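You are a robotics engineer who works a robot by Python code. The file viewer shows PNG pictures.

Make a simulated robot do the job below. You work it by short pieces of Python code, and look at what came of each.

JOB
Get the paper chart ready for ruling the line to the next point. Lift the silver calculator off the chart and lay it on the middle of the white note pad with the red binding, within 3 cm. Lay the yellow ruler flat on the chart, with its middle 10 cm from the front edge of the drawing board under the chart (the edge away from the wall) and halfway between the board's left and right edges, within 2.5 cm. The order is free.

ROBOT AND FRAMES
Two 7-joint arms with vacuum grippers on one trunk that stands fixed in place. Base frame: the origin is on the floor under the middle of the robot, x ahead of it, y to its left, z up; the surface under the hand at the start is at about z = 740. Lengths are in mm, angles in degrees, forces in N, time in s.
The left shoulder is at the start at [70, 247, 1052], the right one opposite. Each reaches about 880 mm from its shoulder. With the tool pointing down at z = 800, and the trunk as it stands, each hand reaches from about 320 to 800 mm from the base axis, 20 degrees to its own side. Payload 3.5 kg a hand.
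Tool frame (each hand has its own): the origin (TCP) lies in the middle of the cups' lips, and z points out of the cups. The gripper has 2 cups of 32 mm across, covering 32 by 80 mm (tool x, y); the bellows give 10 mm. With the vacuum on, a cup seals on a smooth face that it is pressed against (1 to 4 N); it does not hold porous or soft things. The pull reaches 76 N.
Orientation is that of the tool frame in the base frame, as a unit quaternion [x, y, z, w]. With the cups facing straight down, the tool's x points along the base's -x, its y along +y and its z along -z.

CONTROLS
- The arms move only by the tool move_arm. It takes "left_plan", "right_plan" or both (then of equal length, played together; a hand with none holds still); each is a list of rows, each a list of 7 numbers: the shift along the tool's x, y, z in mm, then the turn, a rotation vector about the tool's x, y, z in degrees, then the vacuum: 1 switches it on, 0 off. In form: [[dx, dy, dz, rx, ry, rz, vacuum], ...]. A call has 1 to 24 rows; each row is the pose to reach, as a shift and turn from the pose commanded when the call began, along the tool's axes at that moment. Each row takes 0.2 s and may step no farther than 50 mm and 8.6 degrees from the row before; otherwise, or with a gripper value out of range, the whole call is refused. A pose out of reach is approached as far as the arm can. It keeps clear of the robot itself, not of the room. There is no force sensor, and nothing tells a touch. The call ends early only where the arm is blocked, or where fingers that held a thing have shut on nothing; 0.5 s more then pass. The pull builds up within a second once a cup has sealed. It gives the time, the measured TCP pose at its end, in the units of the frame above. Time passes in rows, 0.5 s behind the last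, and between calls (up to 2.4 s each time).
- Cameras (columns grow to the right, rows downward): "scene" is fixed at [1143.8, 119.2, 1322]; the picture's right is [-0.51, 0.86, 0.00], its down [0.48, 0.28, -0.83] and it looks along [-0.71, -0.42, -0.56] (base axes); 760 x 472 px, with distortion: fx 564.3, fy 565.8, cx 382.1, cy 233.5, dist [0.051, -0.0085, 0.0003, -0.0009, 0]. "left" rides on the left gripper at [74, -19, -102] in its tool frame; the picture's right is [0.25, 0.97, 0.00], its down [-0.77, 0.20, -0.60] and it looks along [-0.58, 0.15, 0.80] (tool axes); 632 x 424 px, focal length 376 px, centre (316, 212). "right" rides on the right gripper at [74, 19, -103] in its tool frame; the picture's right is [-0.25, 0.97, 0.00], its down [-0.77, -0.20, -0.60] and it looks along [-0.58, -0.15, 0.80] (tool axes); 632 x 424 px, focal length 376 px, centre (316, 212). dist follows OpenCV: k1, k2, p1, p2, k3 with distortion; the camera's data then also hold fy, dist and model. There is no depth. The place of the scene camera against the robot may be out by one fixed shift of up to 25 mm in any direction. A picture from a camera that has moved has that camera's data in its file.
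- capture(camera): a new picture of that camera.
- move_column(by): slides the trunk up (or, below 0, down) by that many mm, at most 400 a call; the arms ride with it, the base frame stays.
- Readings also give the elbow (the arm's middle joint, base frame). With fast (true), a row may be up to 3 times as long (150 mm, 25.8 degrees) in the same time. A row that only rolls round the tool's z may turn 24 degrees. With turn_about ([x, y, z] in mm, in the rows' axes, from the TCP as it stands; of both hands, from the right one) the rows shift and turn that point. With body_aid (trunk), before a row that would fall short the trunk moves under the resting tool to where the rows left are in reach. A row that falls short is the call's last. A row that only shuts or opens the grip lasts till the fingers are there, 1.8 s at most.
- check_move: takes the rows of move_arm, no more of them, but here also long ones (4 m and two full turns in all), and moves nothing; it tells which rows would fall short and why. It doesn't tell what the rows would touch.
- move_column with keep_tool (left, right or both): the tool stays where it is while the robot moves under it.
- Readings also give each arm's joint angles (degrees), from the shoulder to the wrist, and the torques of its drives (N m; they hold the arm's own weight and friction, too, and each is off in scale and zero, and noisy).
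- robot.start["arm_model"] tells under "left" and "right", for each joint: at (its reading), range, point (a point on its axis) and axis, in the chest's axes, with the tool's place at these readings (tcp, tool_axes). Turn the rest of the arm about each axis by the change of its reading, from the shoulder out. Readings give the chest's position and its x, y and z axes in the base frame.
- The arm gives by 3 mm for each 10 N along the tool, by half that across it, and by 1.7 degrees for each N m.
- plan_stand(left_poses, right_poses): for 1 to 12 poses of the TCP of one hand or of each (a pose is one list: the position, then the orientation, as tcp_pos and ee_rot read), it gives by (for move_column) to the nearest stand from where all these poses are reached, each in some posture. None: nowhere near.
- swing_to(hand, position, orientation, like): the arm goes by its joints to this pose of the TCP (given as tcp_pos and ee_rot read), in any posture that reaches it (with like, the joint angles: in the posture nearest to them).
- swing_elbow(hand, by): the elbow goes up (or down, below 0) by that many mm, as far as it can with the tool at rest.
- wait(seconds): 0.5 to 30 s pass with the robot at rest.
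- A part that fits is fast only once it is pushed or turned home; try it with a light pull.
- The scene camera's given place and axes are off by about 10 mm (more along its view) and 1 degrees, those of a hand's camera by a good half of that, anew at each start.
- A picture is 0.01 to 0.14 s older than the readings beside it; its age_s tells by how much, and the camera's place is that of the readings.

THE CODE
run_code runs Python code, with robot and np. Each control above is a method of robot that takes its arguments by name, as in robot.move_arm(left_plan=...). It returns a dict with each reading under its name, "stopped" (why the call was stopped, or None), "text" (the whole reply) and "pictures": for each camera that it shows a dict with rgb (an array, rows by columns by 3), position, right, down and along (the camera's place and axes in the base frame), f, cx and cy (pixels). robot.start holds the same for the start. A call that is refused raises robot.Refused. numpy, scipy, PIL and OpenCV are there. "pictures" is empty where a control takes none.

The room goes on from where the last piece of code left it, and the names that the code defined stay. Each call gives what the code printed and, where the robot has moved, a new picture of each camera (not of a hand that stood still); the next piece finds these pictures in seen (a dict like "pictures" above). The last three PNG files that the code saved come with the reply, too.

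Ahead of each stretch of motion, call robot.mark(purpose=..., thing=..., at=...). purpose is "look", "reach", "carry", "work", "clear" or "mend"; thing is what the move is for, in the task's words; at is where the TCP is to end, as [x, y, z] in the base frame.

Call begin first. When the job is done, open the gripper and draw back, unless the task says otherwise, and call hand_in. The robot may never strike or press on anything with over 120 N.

Request:
begin()

```text
The code runs in /workdir/runs/start0.
t: 0.0
left_tcp_pos: [456.8, -52.3, 974.4]
left_ee_rot: [-0.001, 1.0, 0.0, 0.001]
left_joint angles: [138.8, -5.3, 61.2, 94.3, 51.5, -45.9, 13.1]
left_joint torques: [16.74, 7.53, 3.61, -5.72, -0.1, -0.01, 0.01]
left_elbow: [314.3, 187.6, 1307.5]
right_tcp_pos: [409.4, -513.3, 993.5]
right_ee_rot: [0.001, 1.0, 0.0, 0.0]
right_joint angles: [163.1, 12.3, -36.6, 109.3, -0.8, -49.9, -37.7]
right_joint torques: [14.44, -8.59, 1.32, -6.55, -0.01, 0.03, -0.08]
right_elbow: [195.1, -340.2, 1375.6]
trunk travel left (down, up): [-548.0, 292.0]
chest position: [0.2, 1.2, 1051.7]
chest axes: [[1.0, 0.0002, -0.0001], [-0.0002, 1.0, 0.0002], [0.0001, -0.0002, 1.0]]
at 0 s; pictures: scene, right, left
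```

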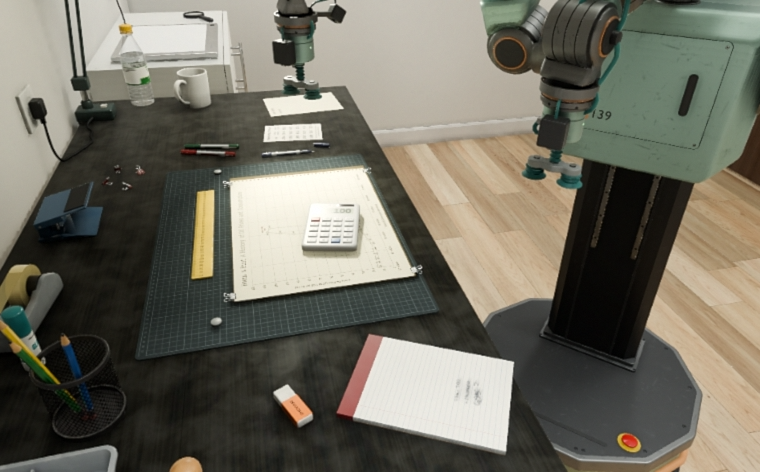

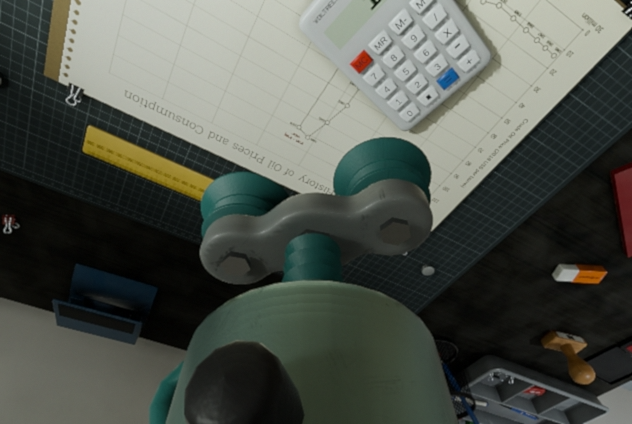

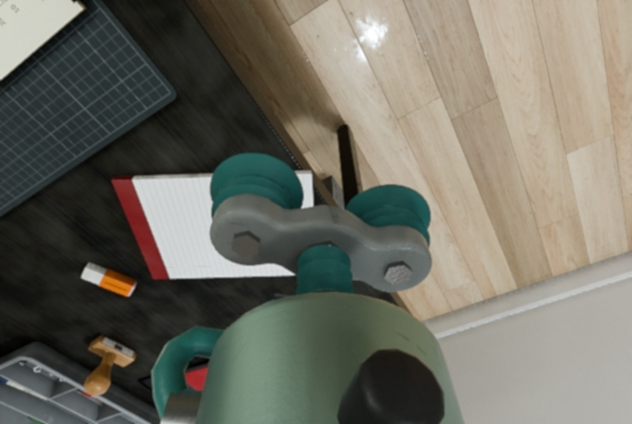

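```python
import cv2, pickle
from PIL import Image
P0=robot.start['pictures']
for k,p in P0.items():
    print(k,{a:b for a,b in p.items() if a!='rgb'})
    Image.fromarray(p['rgb']).resize((p['rgb'].shape[1]*2,p['rgb'].shape[0]*2),Image.LANCZOS).save(f's0_{k}.png')
print({k:v for k,v in robot.start.items() if k not in('pictures',)})
```

```text
scene {'position': array([1143.8,  119.2, 1322. ]), 'right': array([-0.5098,  0.8603,  0.    ]), 'down': array([ 0.4797,  0.2843, -0.8301]), 'along': array([-0.7141, -0.4232, -0.5576]), 'f': 564.3, 'cx': 382.1, 'cy': 233.5, 'fy': 565.8, 'dist': array([ 0.051 , -0.0085,  0.0003, -0.0009,  0.    ]), 'model': 'radial', 'age_s': 0.038}
right {'position': array([ 334.9, -493.2, 1095.8]), 'right': array([ 2.520e-01,  9.678e-01, -4.000e-04]), 'down': array([ 0.7724, -0.2008,  0.6027]), 'along': array([ 0.5831, -0.1522, -0.7981]), 'f': 376.5, 'cx': 316.0, 'cy': 212.0, 'age_s': 0.038}
left {'position': array([ 381.6,  -71.7, 1075.6]), 'right': array([-0.2523,  0.9677,  0.001 ]), 'down': array([0.7713, 0.2004, 0.6041]), 'along': array([ 0.5843,  0.1532, -0.7969]), 'f': 376.5, 'cx': 316.0, 'cy': 212.0, 'age_s': 0.044}
{'stopped': None, 'text': 't: 0.0\nleft_tcp_pos: [456.8, -52.3, 974.4]\nleft_ee_rot: [-0.001, 1.0, 0.0, 0.001]\nleft_joint angles: [138.8, -5.3, 61.2, 94.3, 51.5, -45.9, 13.1]\nleft_joint torques: [16.74, 7.53, 3.61, -5.72, -0.1, -0.01, 0.01]\nleft_elbow: [314.3, 187.6, 1307.5]\nright_tcp_pos: [409.4, -513.3, 993.5]\nright_ee_rot: [0.001, 1.0, 0.0, 0.0]\nright_joint angles: [163.1, 12.3, -36.6, 109.3, -0.8, -49.9, -37.7]\nright_joint torques: [14.44, -8.59, 1.32, -6.55, -0.01, 0.03, -0.08]\nright_elbow: [195.1, -340.2, 1375.6]\ntrunk travel left (down, up): [-548.0, 292.0]\nchest position: [0.2, 1.2, 1051.7]\nchest axes: [[1.0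, 0.0002, -0.0001], [-0.0002, 1.0, 0.0002], [0.0001, -0.0002, 1.0]]', 't': 0.0, 'left_tcp_pos': [456.8, -52.3, 974.4], 'left_ee_rot': [-0.001, 1.0, 0.0, 0.001], 'left_joint angles': [138.8, -5.3, 61.2, 94.3, 51.5, -45.9, 13.1], 'left_joint torques': [16.74, 7.53, 3.61, -5.72, -0.1, -0.01, 0.01], 'left_elbow': [314.3, 187.6, 1307.5], 'right_tcp_pos': [409.4, -513.3, 993.5], 'right_ee_rot': [0.001, 1.0, 0.0, 0.0], 'right_joint angles': [163.1, 12.3, -36.6, 109.3, -0.8, -49.9, -37.7], 'right_joint torques': [14.44, -8.59, 1.32, -6.55, -0.01, 0.03, -0.08], 'right_elbow': [195.1, -340.2, 1375.6], 'trunk travel left (down, up)': [-548.0, 292.0], 'chest position': [0.2, 1.2, 1051.7], 'chest axes': [[1.0, 0.0002, -0.0001], [-0.0002, 1.0, 0.0002], [0.0001, -0.0002, 1.0]], 'arm_model': {'left': {'at': [138.8, -5.29, 61.21, 94.3, 51.46, -45.95, 13.1], 'range': [[-66.0, 170.0], [-23.0, 147.0], [-147.0, 147.0], [2.0, 144.0], [-84.0, 84.0], [-115.0, 115.0], [-172.0, 172.0]], 'point': [[69.9, 174.4, 0.0], [69.9, 246.9, 0.0], [140.1, 237.0, 80.3], [313.7, 186.9, 256.0], [401.1, -39.1, 167.5], [455.5, -51.7, 113.5], [455.5, -51.8, 58.5]], 'axis': [[0.0, -1.0, 0.0002], [-0.7525, 0.0001, 0.6585], [-0.6557, 0.0921, -0.7493], [0.6888, 0.4795, -0.5438], [0.6771, -0.1573, 0.7189], [-0.2265, -0.974, 0.0002], [-0.0002, 0.0002, 1.0]], 'slides': [False, False, False, False, False, False, False], 'tcp': [455.6, -51.8, -76.5], 'tool_axes': [[-1.0, -0.0002, -0.0002], [-0.0002, 1.0, -0.0002], [0.0002, -0.0002, -1.0]]}, 'right': {'at': [163.14, 12.3, -36.59, 109.34, -0.84, -49.9, -37.67], 'range': [[-66.0, 170.0], [-23.0, 147.0], [-147.0, 147.0], [2.0, 144.0], [-84.0, 84.0], [-115.0, 115.0], [-172.0, 172.0]], 'point': [[69.9, -174.0, 0.1], [69.9, -246.5, 0.1], [100.2, -269.3, 100.3], [193.8, -340.7, 323.2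], [362.3, -475.6, 182.1], [409.4, -511.9, 132.0], [409.4, -511.9, 77.0]], 'axis': [[0.0, -1.0, 0.0002], [0.9571, -0.0001, -0.2899], [0.2832, -0.2129, 0.9351], [0.6202, 0.7844, -0.0092], [-0.5096, 0.3939, -0.765], [-0.6113, -0.7914, -0.0002], [0.0002, 0.0001, -1.0]], 'slides': [False, False, False, False, False, False, False], 'tcp': [409.4, -511.9, -58.0], 'tool_axes': [[-1.0, 0.0003, -0.0002], [0.0003, 1.0, 0.0001], [0.0002, 0.0001, -1.0]]}}}
at 0 s; pictures: s0_scene.png, s0_right.png, s0_left.png
```

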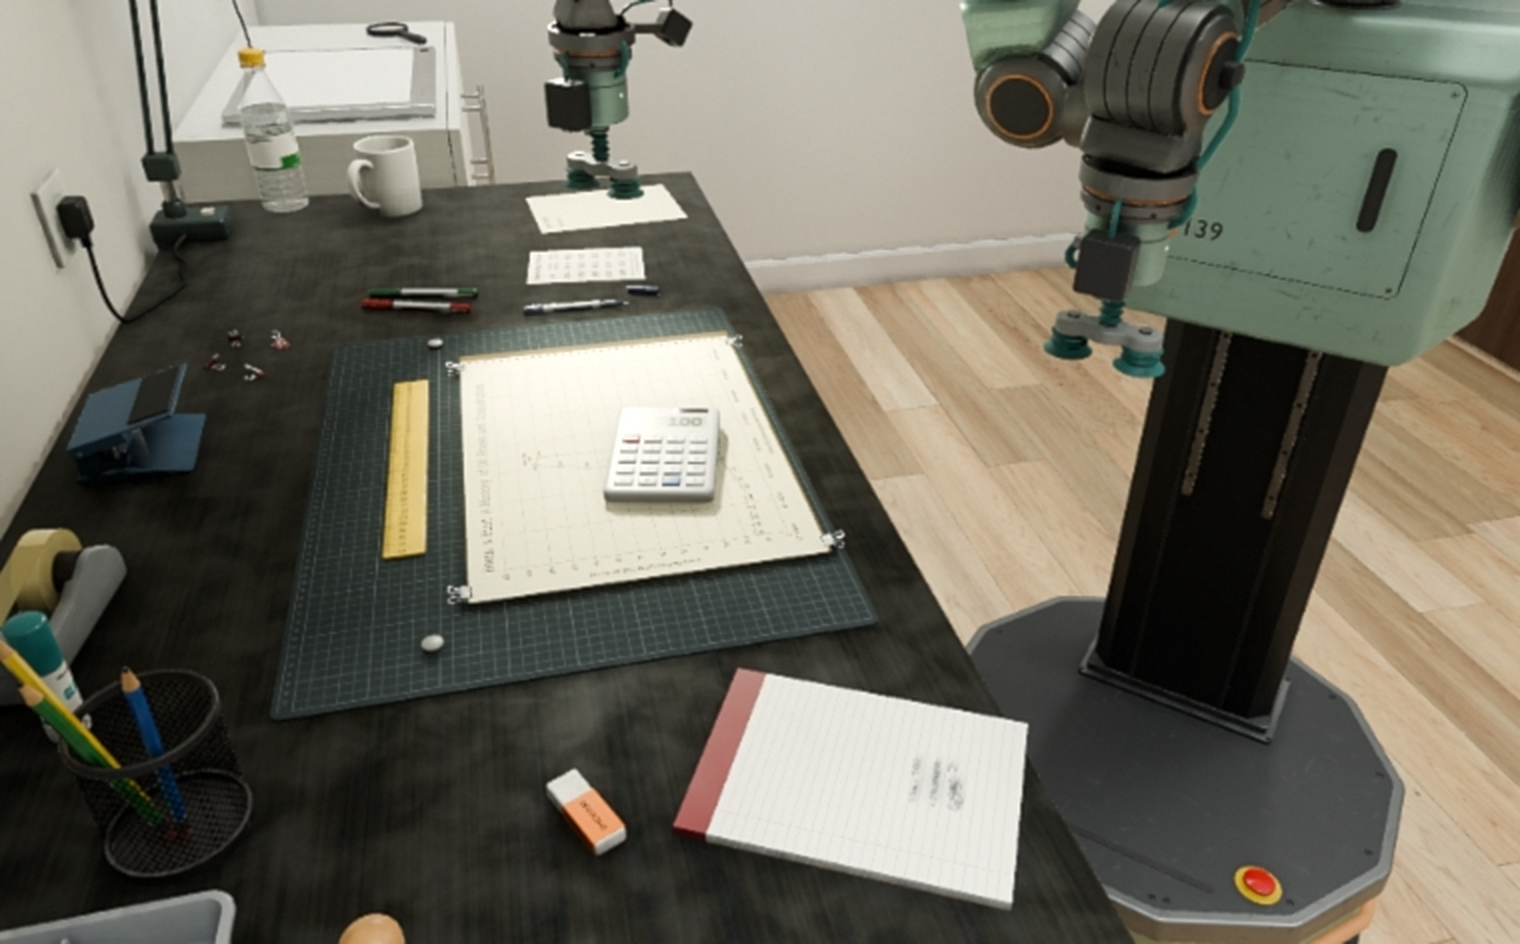

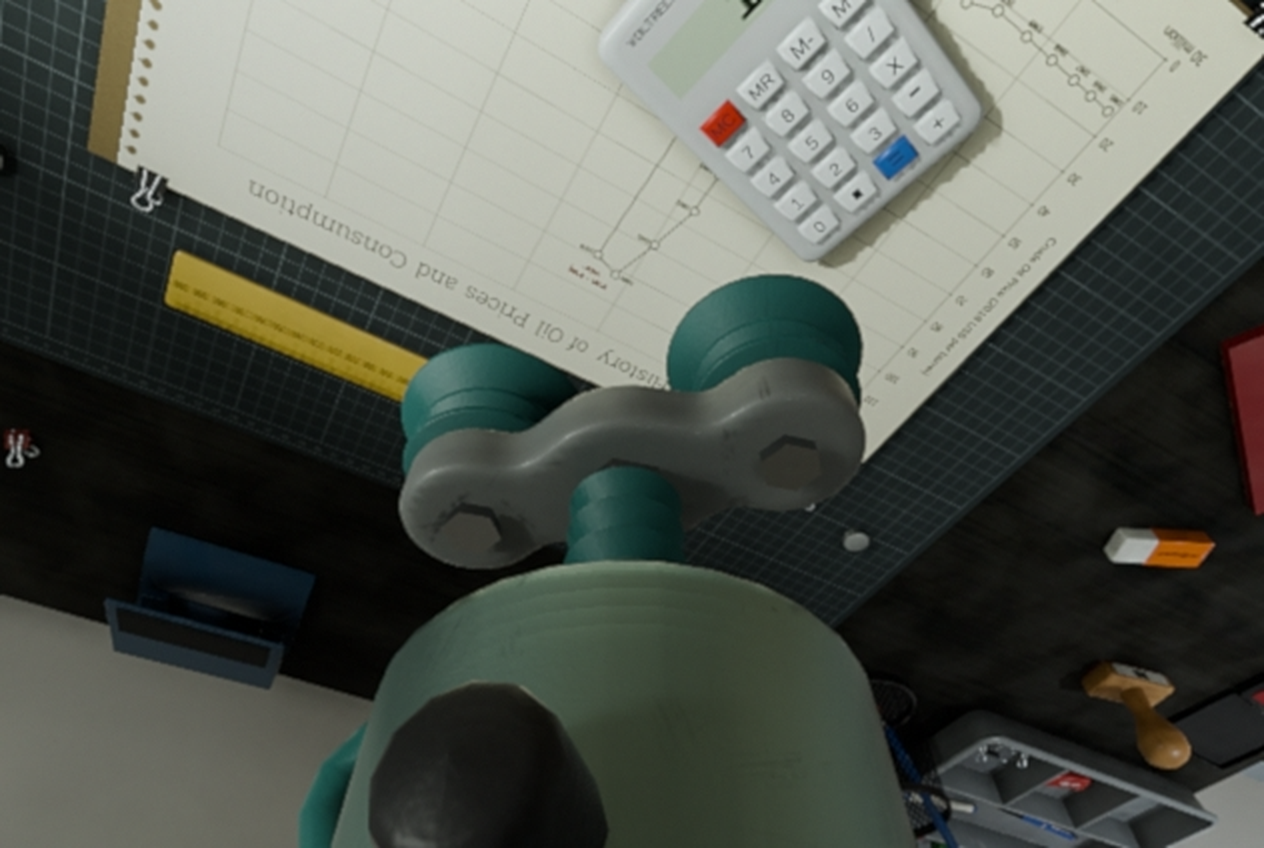

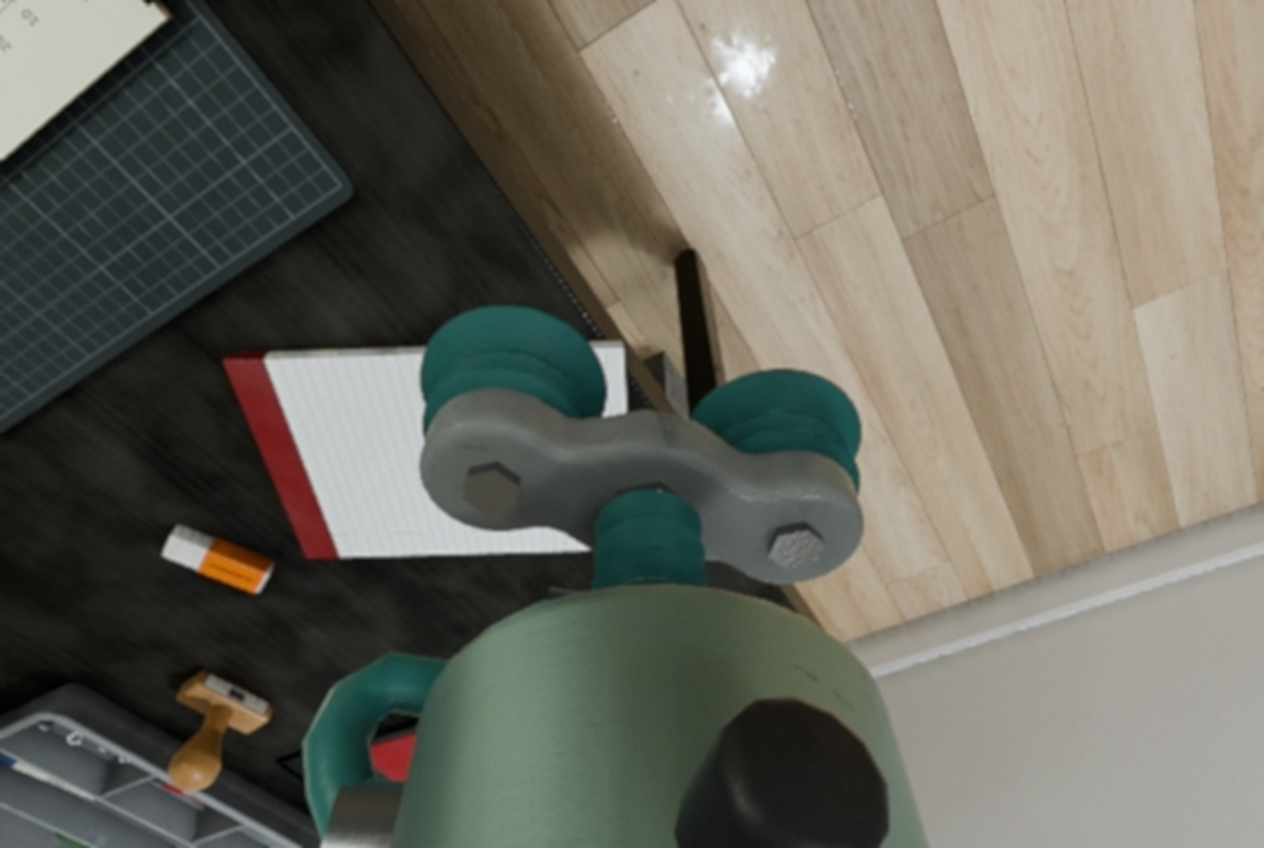

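```python
from PIL import ImageDraw
from scipy.spatial.transform import Rotation as Rot
from scipy.optimize import least_squares
def crop(p,x0,y0,x1,y1,s,name,grid=20,gamma=1.0):
    a=p['rgb'] if isinstance(p,dict) else p
    a=(255*(a/255.)**gamma).astype(np.uint8)
    im=Image.fromarray(a[y0:y1,x0:x1]).resize(((x1-x0)*s,(y1-y0)*s),Image.BICUBIC)
    d=ImageDraw.Draw(im)
    for x in range((x0//grid+1)*grid,x1,grid):
        X=(x-x0+.5)*s; d.line([(X,0),(X,8)],fill=(255,0,0)); d.text((X+2,8),str(x),fill=(255,0,0))
        for y in range((y0//grid+1)*grid,y1,grid):
            Y=(y-y0+.5)*s; d.ellipse([X-1,Y-1,X+1,Y+1],fill=(255,0,0))
    for y in range((y0//grid+1)*grid,y1,grid):
        Y=(y-y0+.5)*s; d.line([(0,Y),(8,Y)],fill=(255,0,0)); d.text((10,Y-5),str(y),fill=(255,0,0))
    im.save(name)
def ray(p,u,v):
    if 'dist' in p:
        K=np.array([[p['f'],0,p['cx']],[0,p['fy'],p['cy']],[0,0,1]])
        x,y=cv2.undistortPoints(np.array([[[u,v]]],float),K,np.array(p['dist'],float))[0,0]
    else:
        x,y=(u-p['cx'])/p['f'],(v-p['cy'])/p['f']
    d=x*p['right']+y*p['down']+p['along']
    return np.array(p['position'],float),d/np.linalg.norm(d)
def onz(p,u,v,z):
    o,d=ray(p,u,v); return o+d*(z-o[2])/d[2]
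def proj(p,X):
    X=np.asarray(X,float)-p['position']
    x,y,z=X@p['right'],X@p['down'],X@p['along']
    x=x/z;y=y/z
    if 'dist' in p:
        k1,k2,p1,p2,k3=p['dist'];r=x*x+y*y
        c=1+k1*r+k2*r*r+k3*r**3
        x,y=x*c+2*p1*x*y+p2*(r+2*x*x),y*c+p1*(r+2*y*y)+2*p2*x*y
    return np.stack([p['cx']+p['f']*x,p['cy']+p.get('fy',p['f'])*y],-1)
def tri(obs):
    A=np.zeros((3,3));b=np.zeros(3);rs=[]
    for p,u,v in obs:
        o,d=ray(p,u,v);M=np.eye(3)-np.outer(d,d);A+=M;b+=M@o;rs.append((o,M))
    X=np.linalg.solve(A,b)
    return X,[round(float(np.linalg.norm(M@(X-o))),1) for o,M in rs]
crop(P0['scene'],170,140,450,340,5,'a.png')
crop(P0['scene'],260,310,540,472,5,'b.png')
crop(P0['right'],280,0,520,150,6,'c.png')
```

```text
at 0 s; pictures: a.png, b.png, c.png
```

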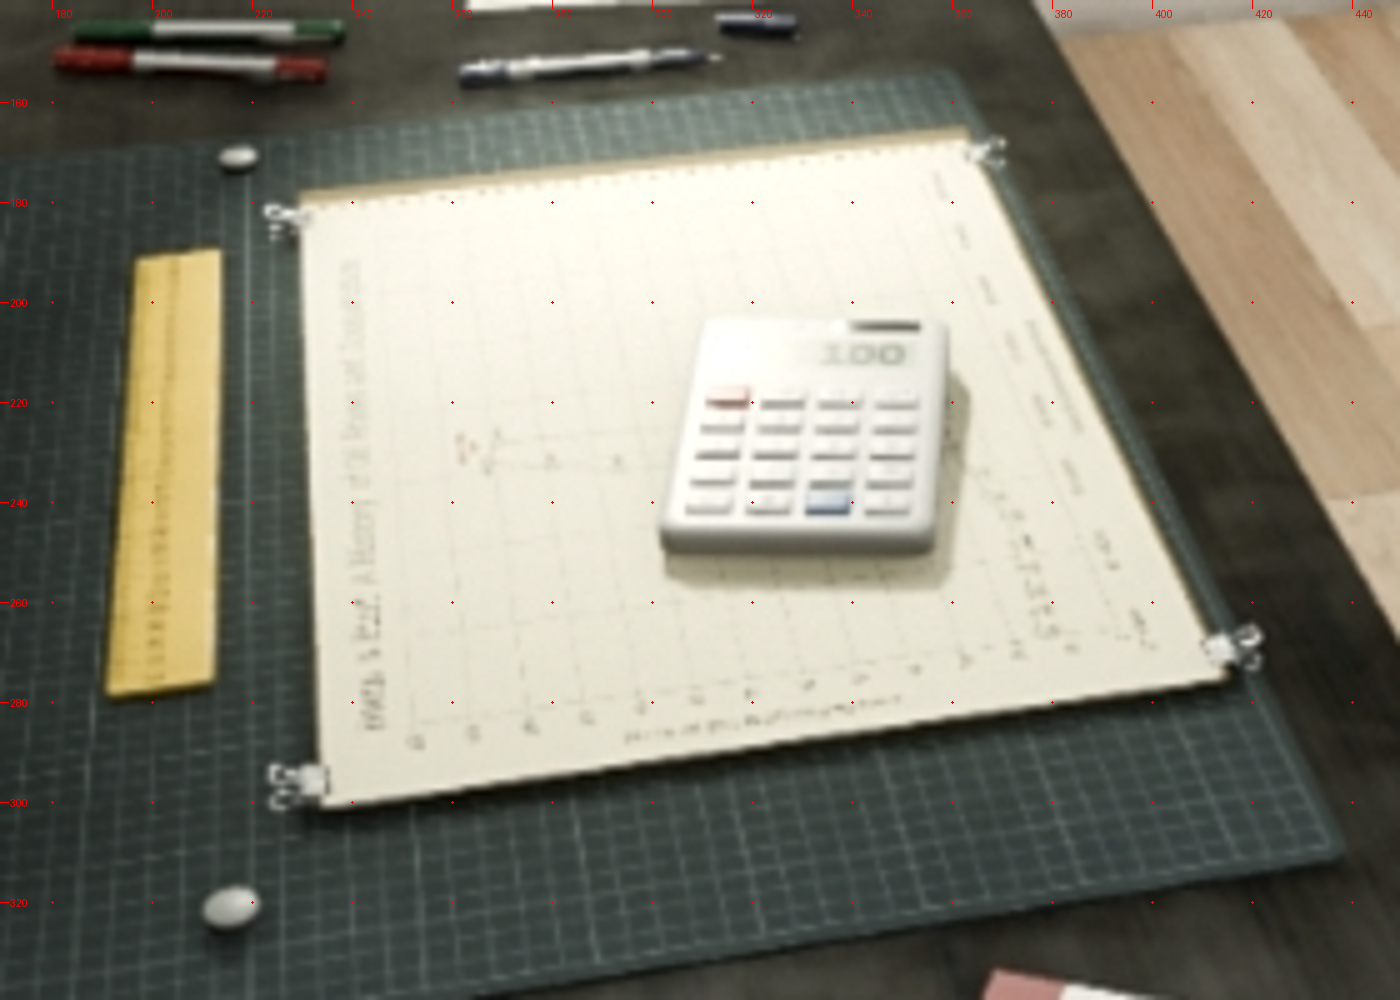

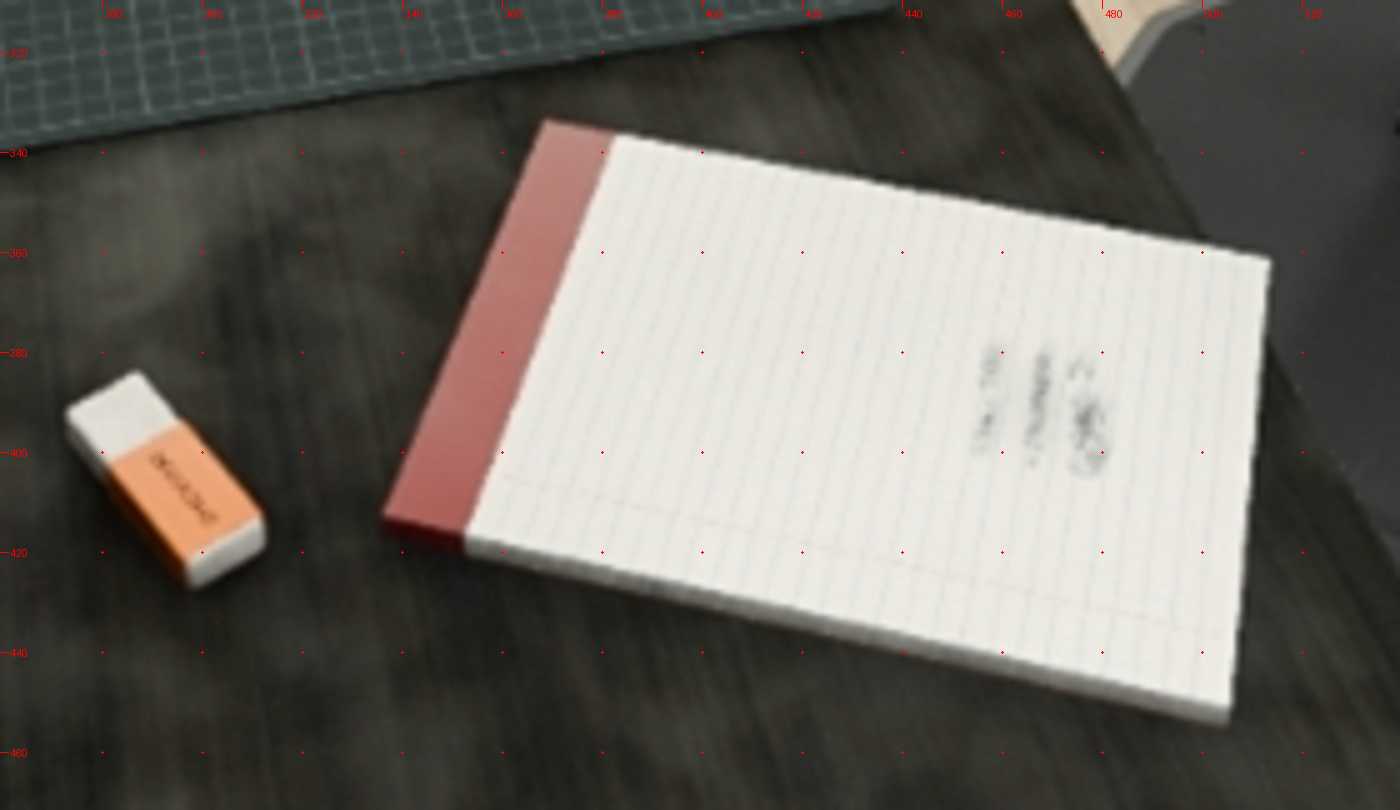

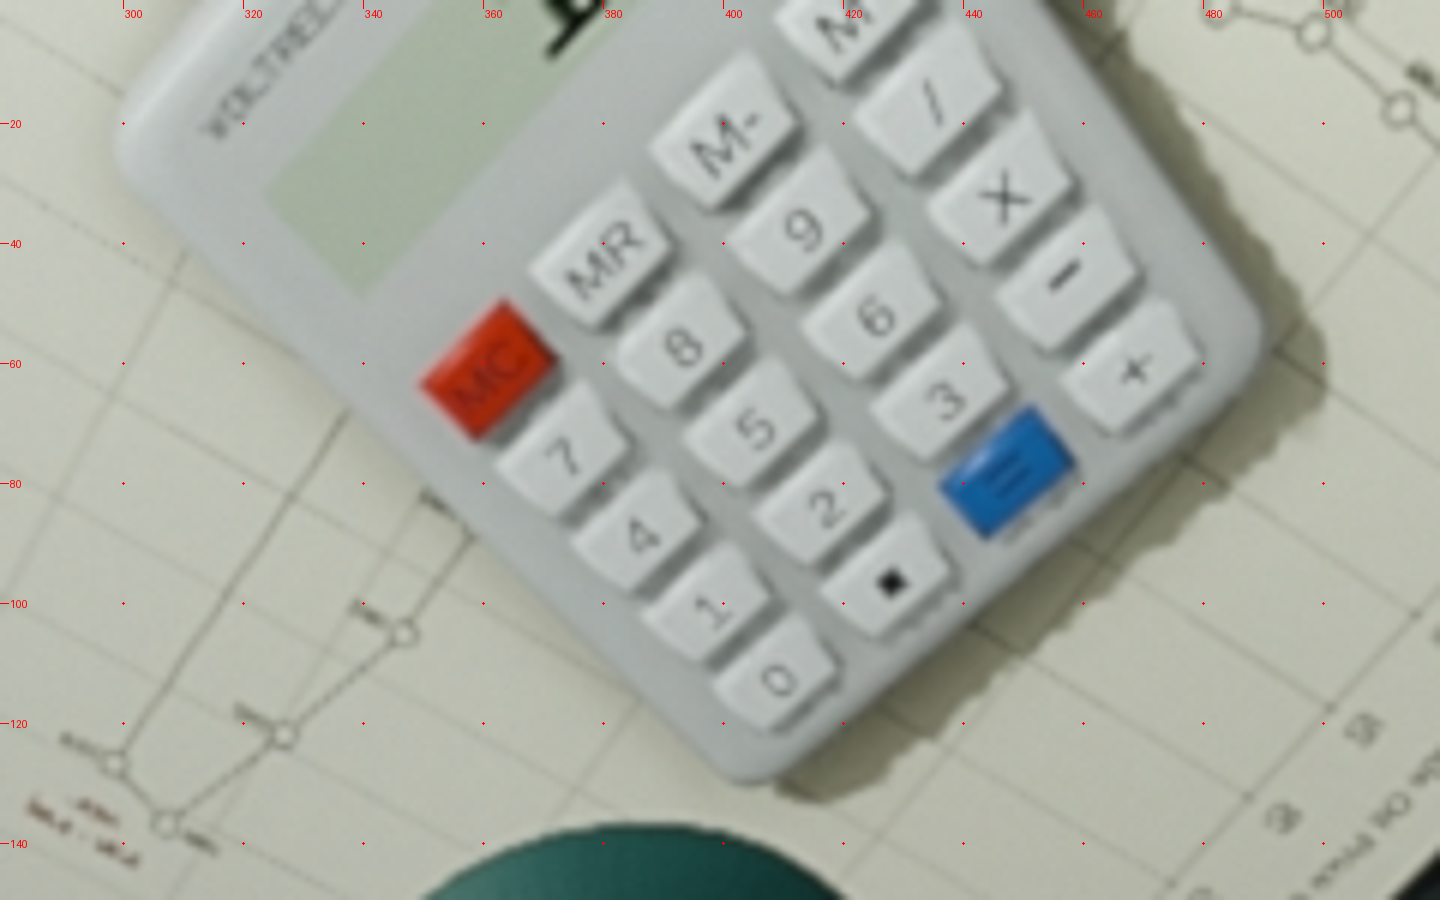

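```python
crop(P0['right'],0,40,240,240,6,'a.png',gamma=0.7)
crop(P0['right'],400,0,632,320,4,'b.png',gamma=0.7)
crop(P0['left'],0,0,330,320,4,'c.png',gamma=0.8)
```

```text
at 0 s; pictures: a.png, b.png, c.png
```

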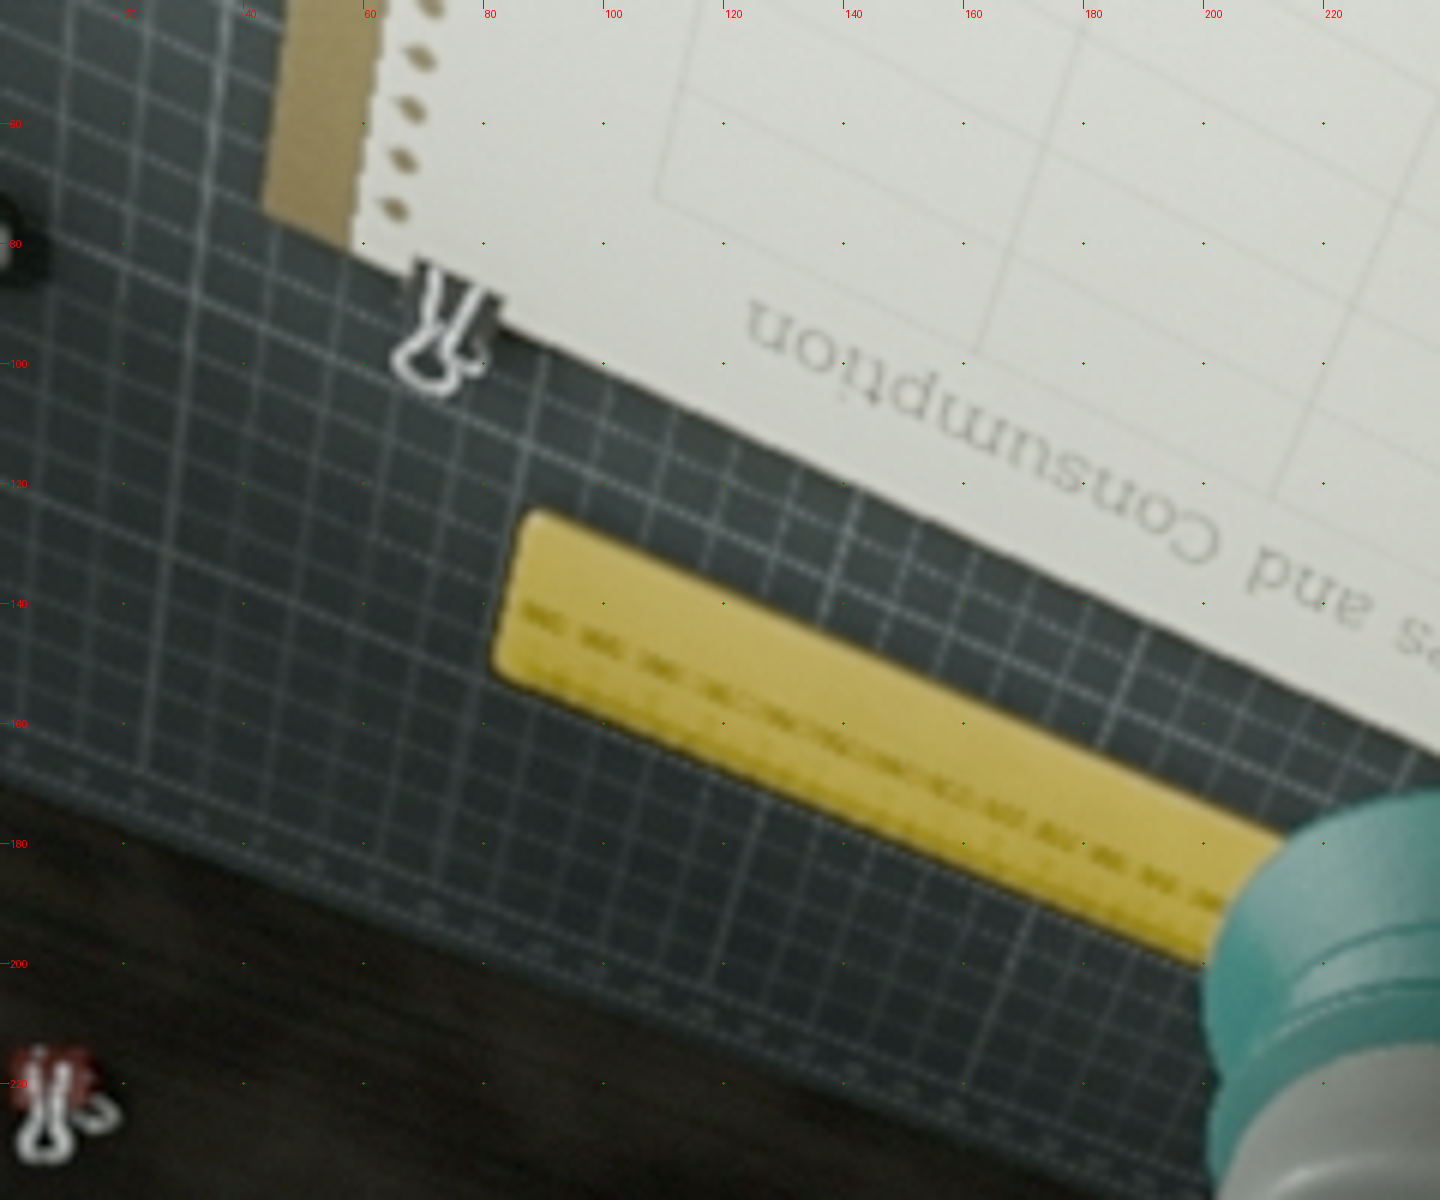

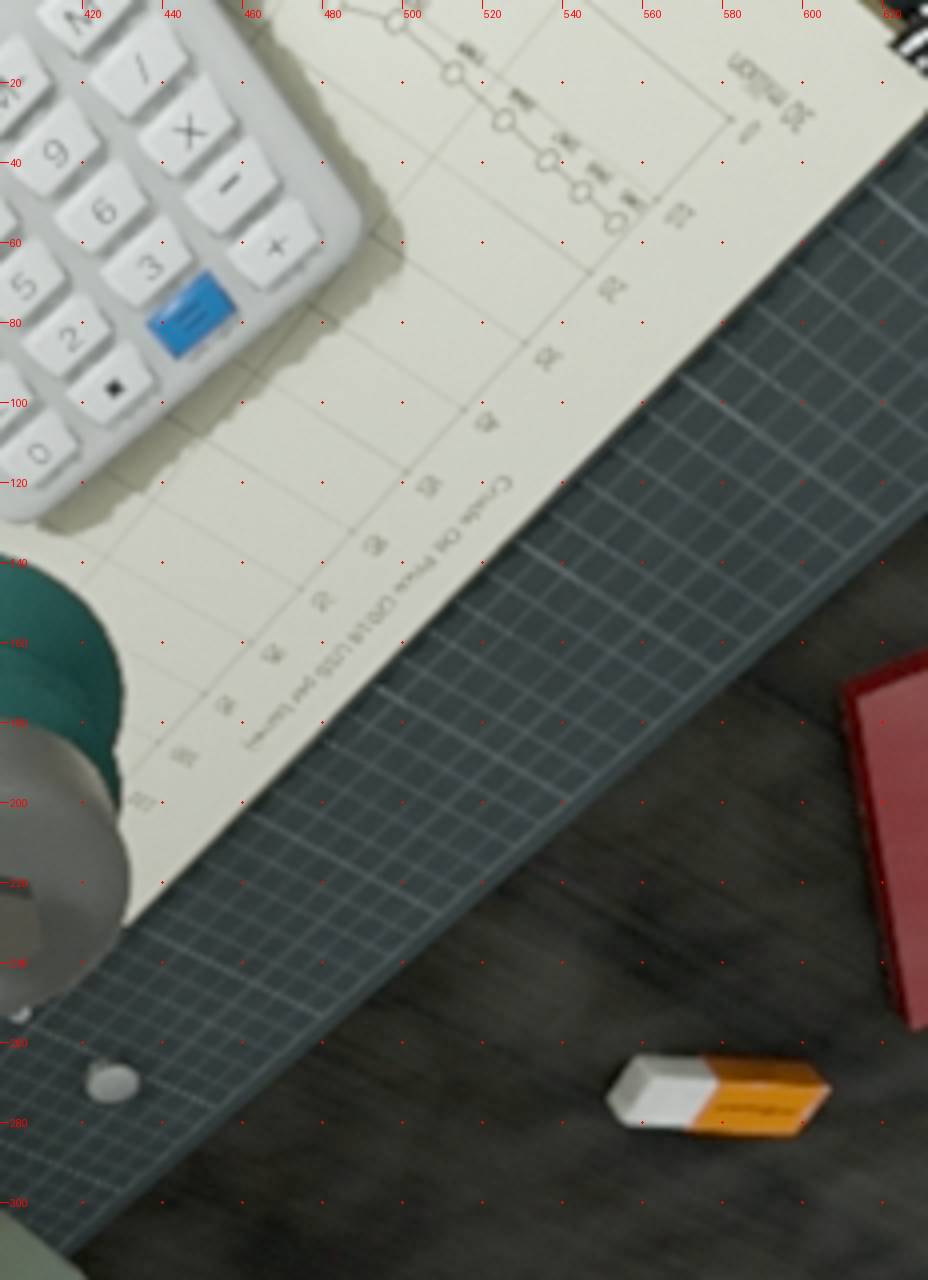

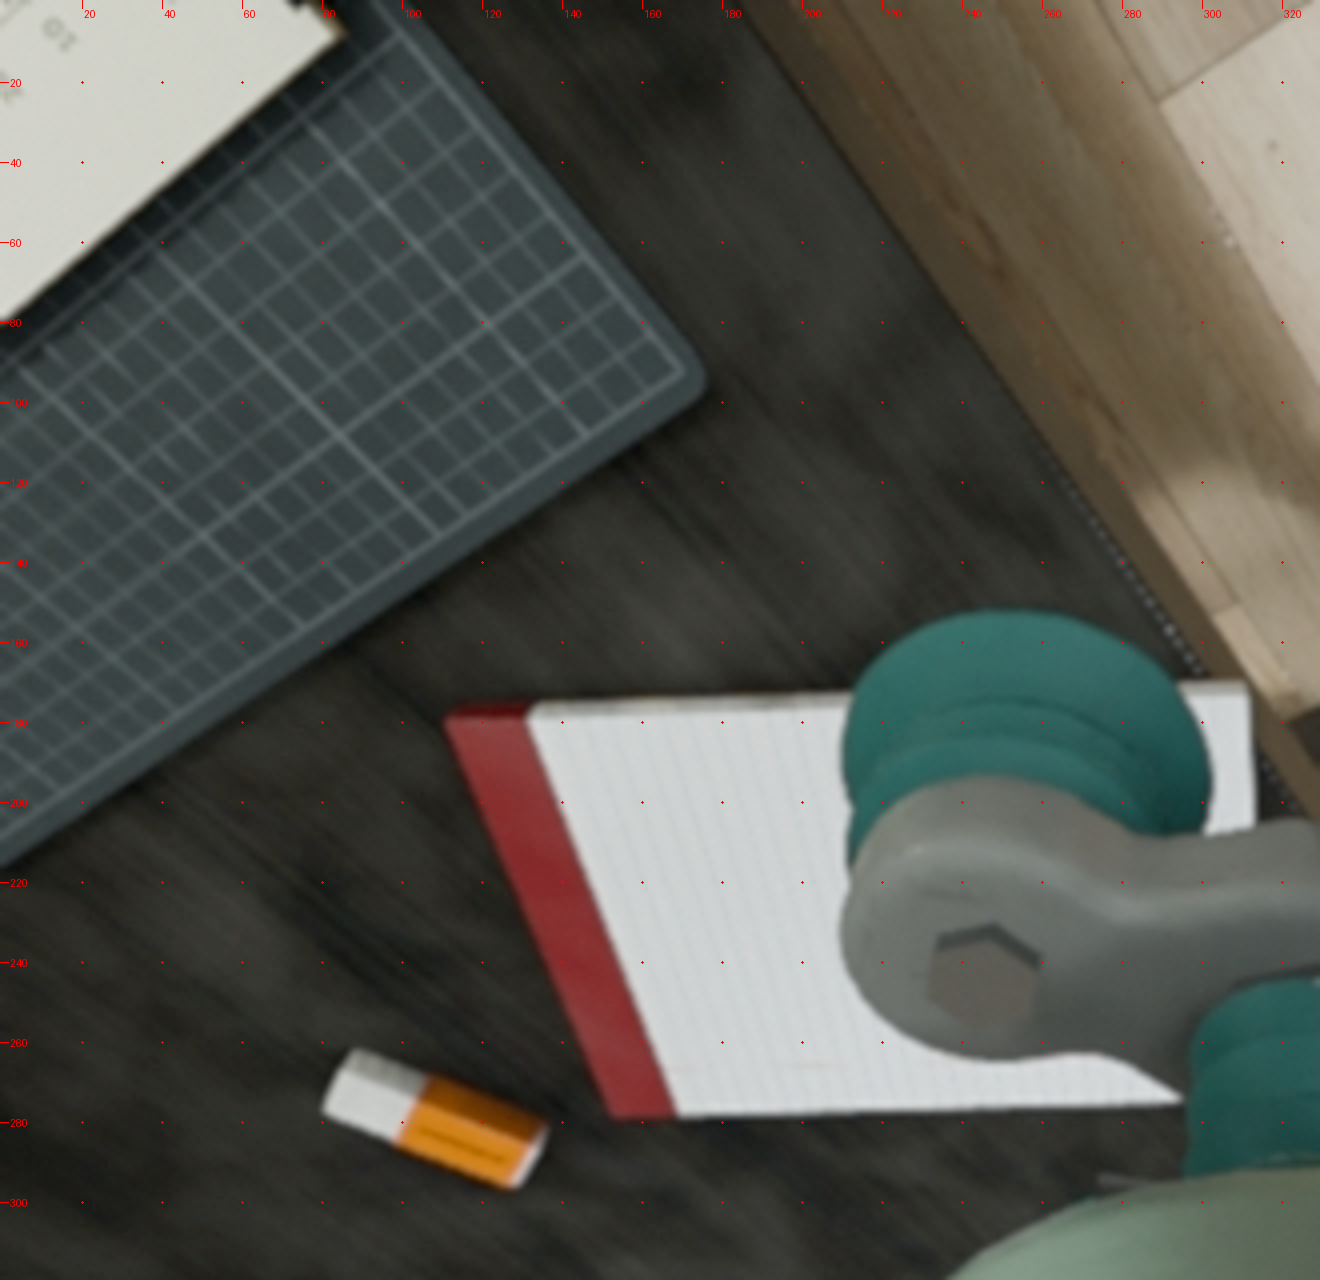

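```python
crop(P0['scene'],505,130,605,205,12,'a.png',grid=10)
crop(P0['scene'],260,50,350,115,12,'b.png',grid=10)
S,R,L=P0['scene'],P0['right'],P0['left']
def cv(x0,y0,s): return lambda X,Y:(x0+X/s-.5,y0+Y/s-.5)
sa,sb=cv(170,140,5),cv(260,310,5)
ra,rb,rc=cv(0,40,6),cv(400,0,4),cv(280,0,6)
lc=cv(0,0,4)
F={
'bBR':[('S',sa(299,191)),('R',ra(262,211))],
'bFL':[('S',sa(1232,677)),('L',lc(346,35))],
'rul1':[('S',sa(221,249)),('R',ra(528,504))],
'rul2':[('S',sa(136,258)),('R',ra(488,674))],
'MC':[('S',sa(728,394)),('R',rc(488,372))],
'EQ':[('S',sa(828,500)),('R',rc(1009,475))],
'peb':[('S',sa(231,907)),('R',rb(113,1083))],
'mat':[('S',sa(1344,858)),('L',lc(714,386))],
'pad1':[('S',sb(545,119)),('R',rb(857,697)),('L',lc(445,719))],
'pad2':[('S',sb(383,514)),('R',rb(915,1028)),('L',lc(612,1119))],
'pad3':[('S',sb(1271,259)),('L',lc(1249,696))],
'padb1':[('S',sb(616,134)),('L',lc(528,717))],
'padb2':[('S',sb(466,535)),('L',lc(678,1118))],
'er1':[('S',sb(181,421)),('R',rb(718,1075)),('L',lc(419,1098))],
'er2':[('S',sb(108,464)),('R',rb(692,1128)),('L',lc(394,1143))],
'c1':[('S',sa(487,469)),('R',rc(166,824))],
}
C={'S':S,'R':R,'L':L}
for k,o in F.items():
    X,e=tri([(C[c],*uv) for c,uv in o]); print(k,X.round(1),e,[onz(C[c],*uv,748)[:2].round(0) for c,uv in o])
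```

```text
bBR [ 369.6 -747.6  737.1] [17.5, 17.5] [array([ 392., -704.]), array([ 375., -760.])]
bFL [ 474.6 -221.5  743.1] [10.6, 10.6] [array([ 485., -207.]), array([ 475., -231.])]
rul1 [ 422.5 -740.5  734.9] [16.0, 16.0] [array([ 445., -696.]), array([ 427., -750.])]
rul2 [ 447.6 -763.7  737.1] [16.5, 16.5] [array([ 468., -720.]), array([ 452., -775.])]
MC [ 430.1 -467.9  744.6] [13.0, 13.0] [array([ 429., -452.]), array([ 437., -479.])]
EQ [ 467.3 -394.   741.8] [11.4, 11.4] [array([ 468., -379.]), array([ 472., -405.])]
peb [ 724.5 -433.1  734.8] [9.4, 9.4] [array([ 732., -410.]), array([ 718., -442.])]
mat [ 531.  -152.5  735.5] [10.0, 10.0] [array([ 546., -136.]), array([ 528., -159.])]
pad1 [ 633.  -220.   736.6] [11.6, 6.8, 9.5] [array([ 640., -202.]), array([ 620., -237.]), array([ 634., -223.])]
pad2 [ 774.4 -177.7  739.5] [9.6, 6.5, 9.2] [array([ 778., -164.]), array([ 757., -193.]), array([ 777., -182.])]
pad3 [578.6 -14.9 739.4] [9.4, 9.4] [array([585.,  -4.]), array([576., -25.])]
padb1 [ 628.1 -194.1  743.2] [9.2, 9.2] [array([ 635., -181.]), array([ 628., -202.])]
padb2 [ 769.6 -153.3  745.5] [8.6, 8.6] [array([ 772., -143.]), array([ 771., -161.])]
er1 [ 778.3 -237.7  741.2] [8.8, 6.9, 8.0] [array([ 780., -225.]), array([ 764., -251.]), array([ 782., -240.])]
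er2 [ 799.4 -244.8  743.7] [9.5, 6.2, 8.0] [array([ 800., -232.]), array([ 789., -255.]), array([ 806., -249.])]
c1 [ 495.1 -535.   728.4] [14.2, 14.2] [array([ 515., -497.]), array([ 495., -544.])]
at 0 s; pictures: a.png, b.png
```

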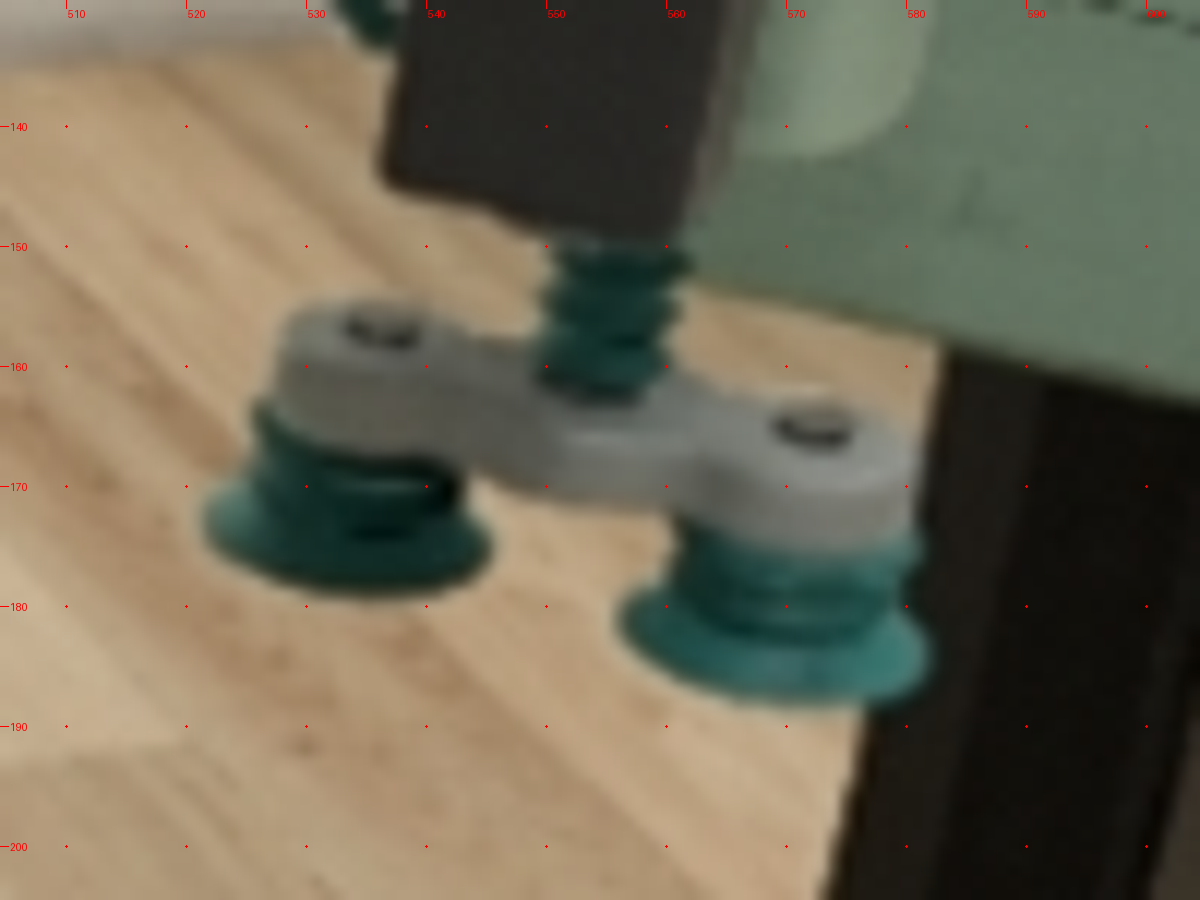

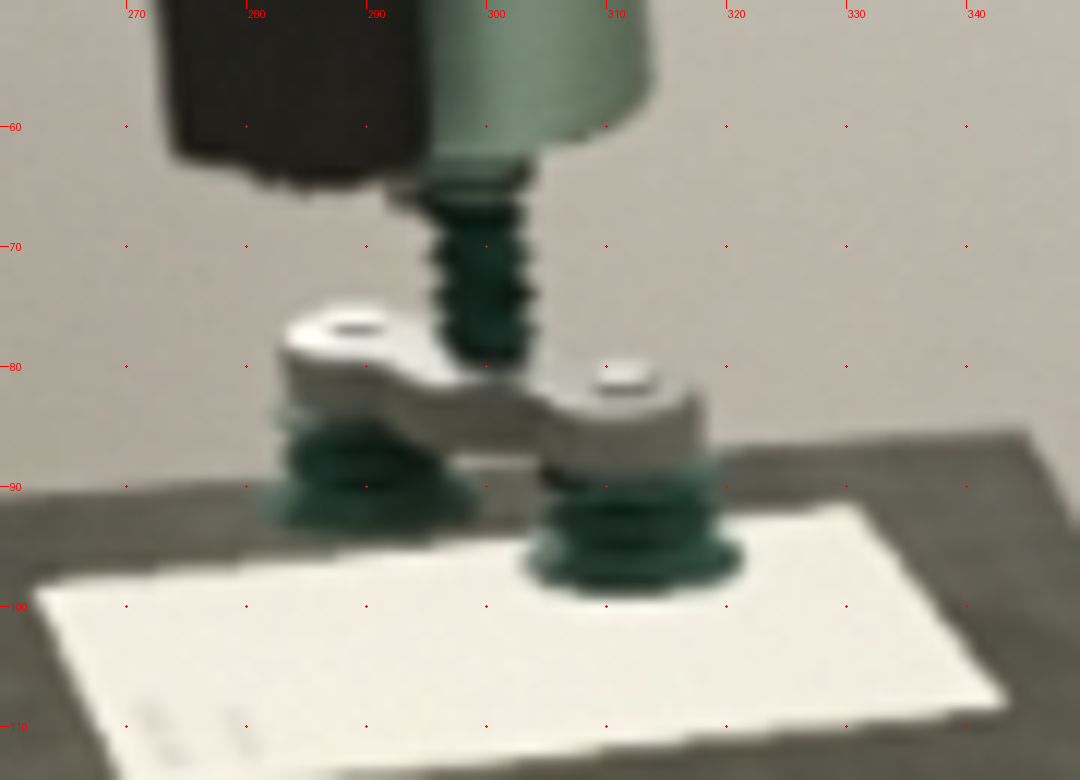

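```python
def pose(r,h):
    return np.array(r[h+'_tcp_pos'],float),Rot.from_quat(r[h+'_ee_rot']).as_matrix()
TL0,TR0=pose(robot.start,'left'),pose(robot.start,'right')
def cupedge(p,cols,y0,y1):
    a=p['rgb'].astype(float); g=(a[...,1]-a[...,0])/(a[...,1]+a[...,0]+10)
    out=[]
    for x in cols:
        c=g[y0:y1,x]; i=np.argmax(c>0.25)
        lum=a[y0+i-5:y0+i+4,x,0]
        hi,lo=lum[0],lum[-1]; mid=(hi+lo)/2
        j=np.argmax((lum-mid)*np.sign(hi-lo)<0)
        if abs(hi-lo)<60: continue
        out.append((x,y0+i-5+j-1+(lum[j-1]-mid)/(lum[j-1]-lum[j])))
    return out
def overlay(p,curves,name,box=None,s=3,gamma=1):
    a=(255*(p['rgb']/255.)**gamma).astype(np.uint8)
    x0,y0,x1,y1=box or (0,0,a.shape[1],a.shape[0])
    im=Image.fromarray(a[y0:y1,x0:x1]).resize(((x1-x0)*s,(y1-y0)*s),Image.BICUBIC); d=ImageDraw.Draw(im)
    for c in curves:
        q=(proj(p,np.atleast_2d(c))-[x0,y0]+.5)*s
        if len(q)==1: d.ellipse([q[0,0]-3,q[0,1]-3,q[0,0]+3,q[0,1]+3],outline=(255,0,255))
        else: d.line([tuple(t) for t in q],fill=(255,0,0))
    im.save(name)
th=np.linspace(0,2*np.pi,49)
def cups(T,dz=0): return [T[0]+np.c_[16*np.cos(th),sy+16*np.sin(th),0*th+dz]@T[1].T for sy in(-24,24)]
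overlay(R,cups(TR0),'a.png',(180,110,460,300),5,0.7)
overlay(L,cups(TL0),'b.png',(180,110,460,300),5,0.7)
```

```text
at 0 s; pictures: a.png, b.png
```

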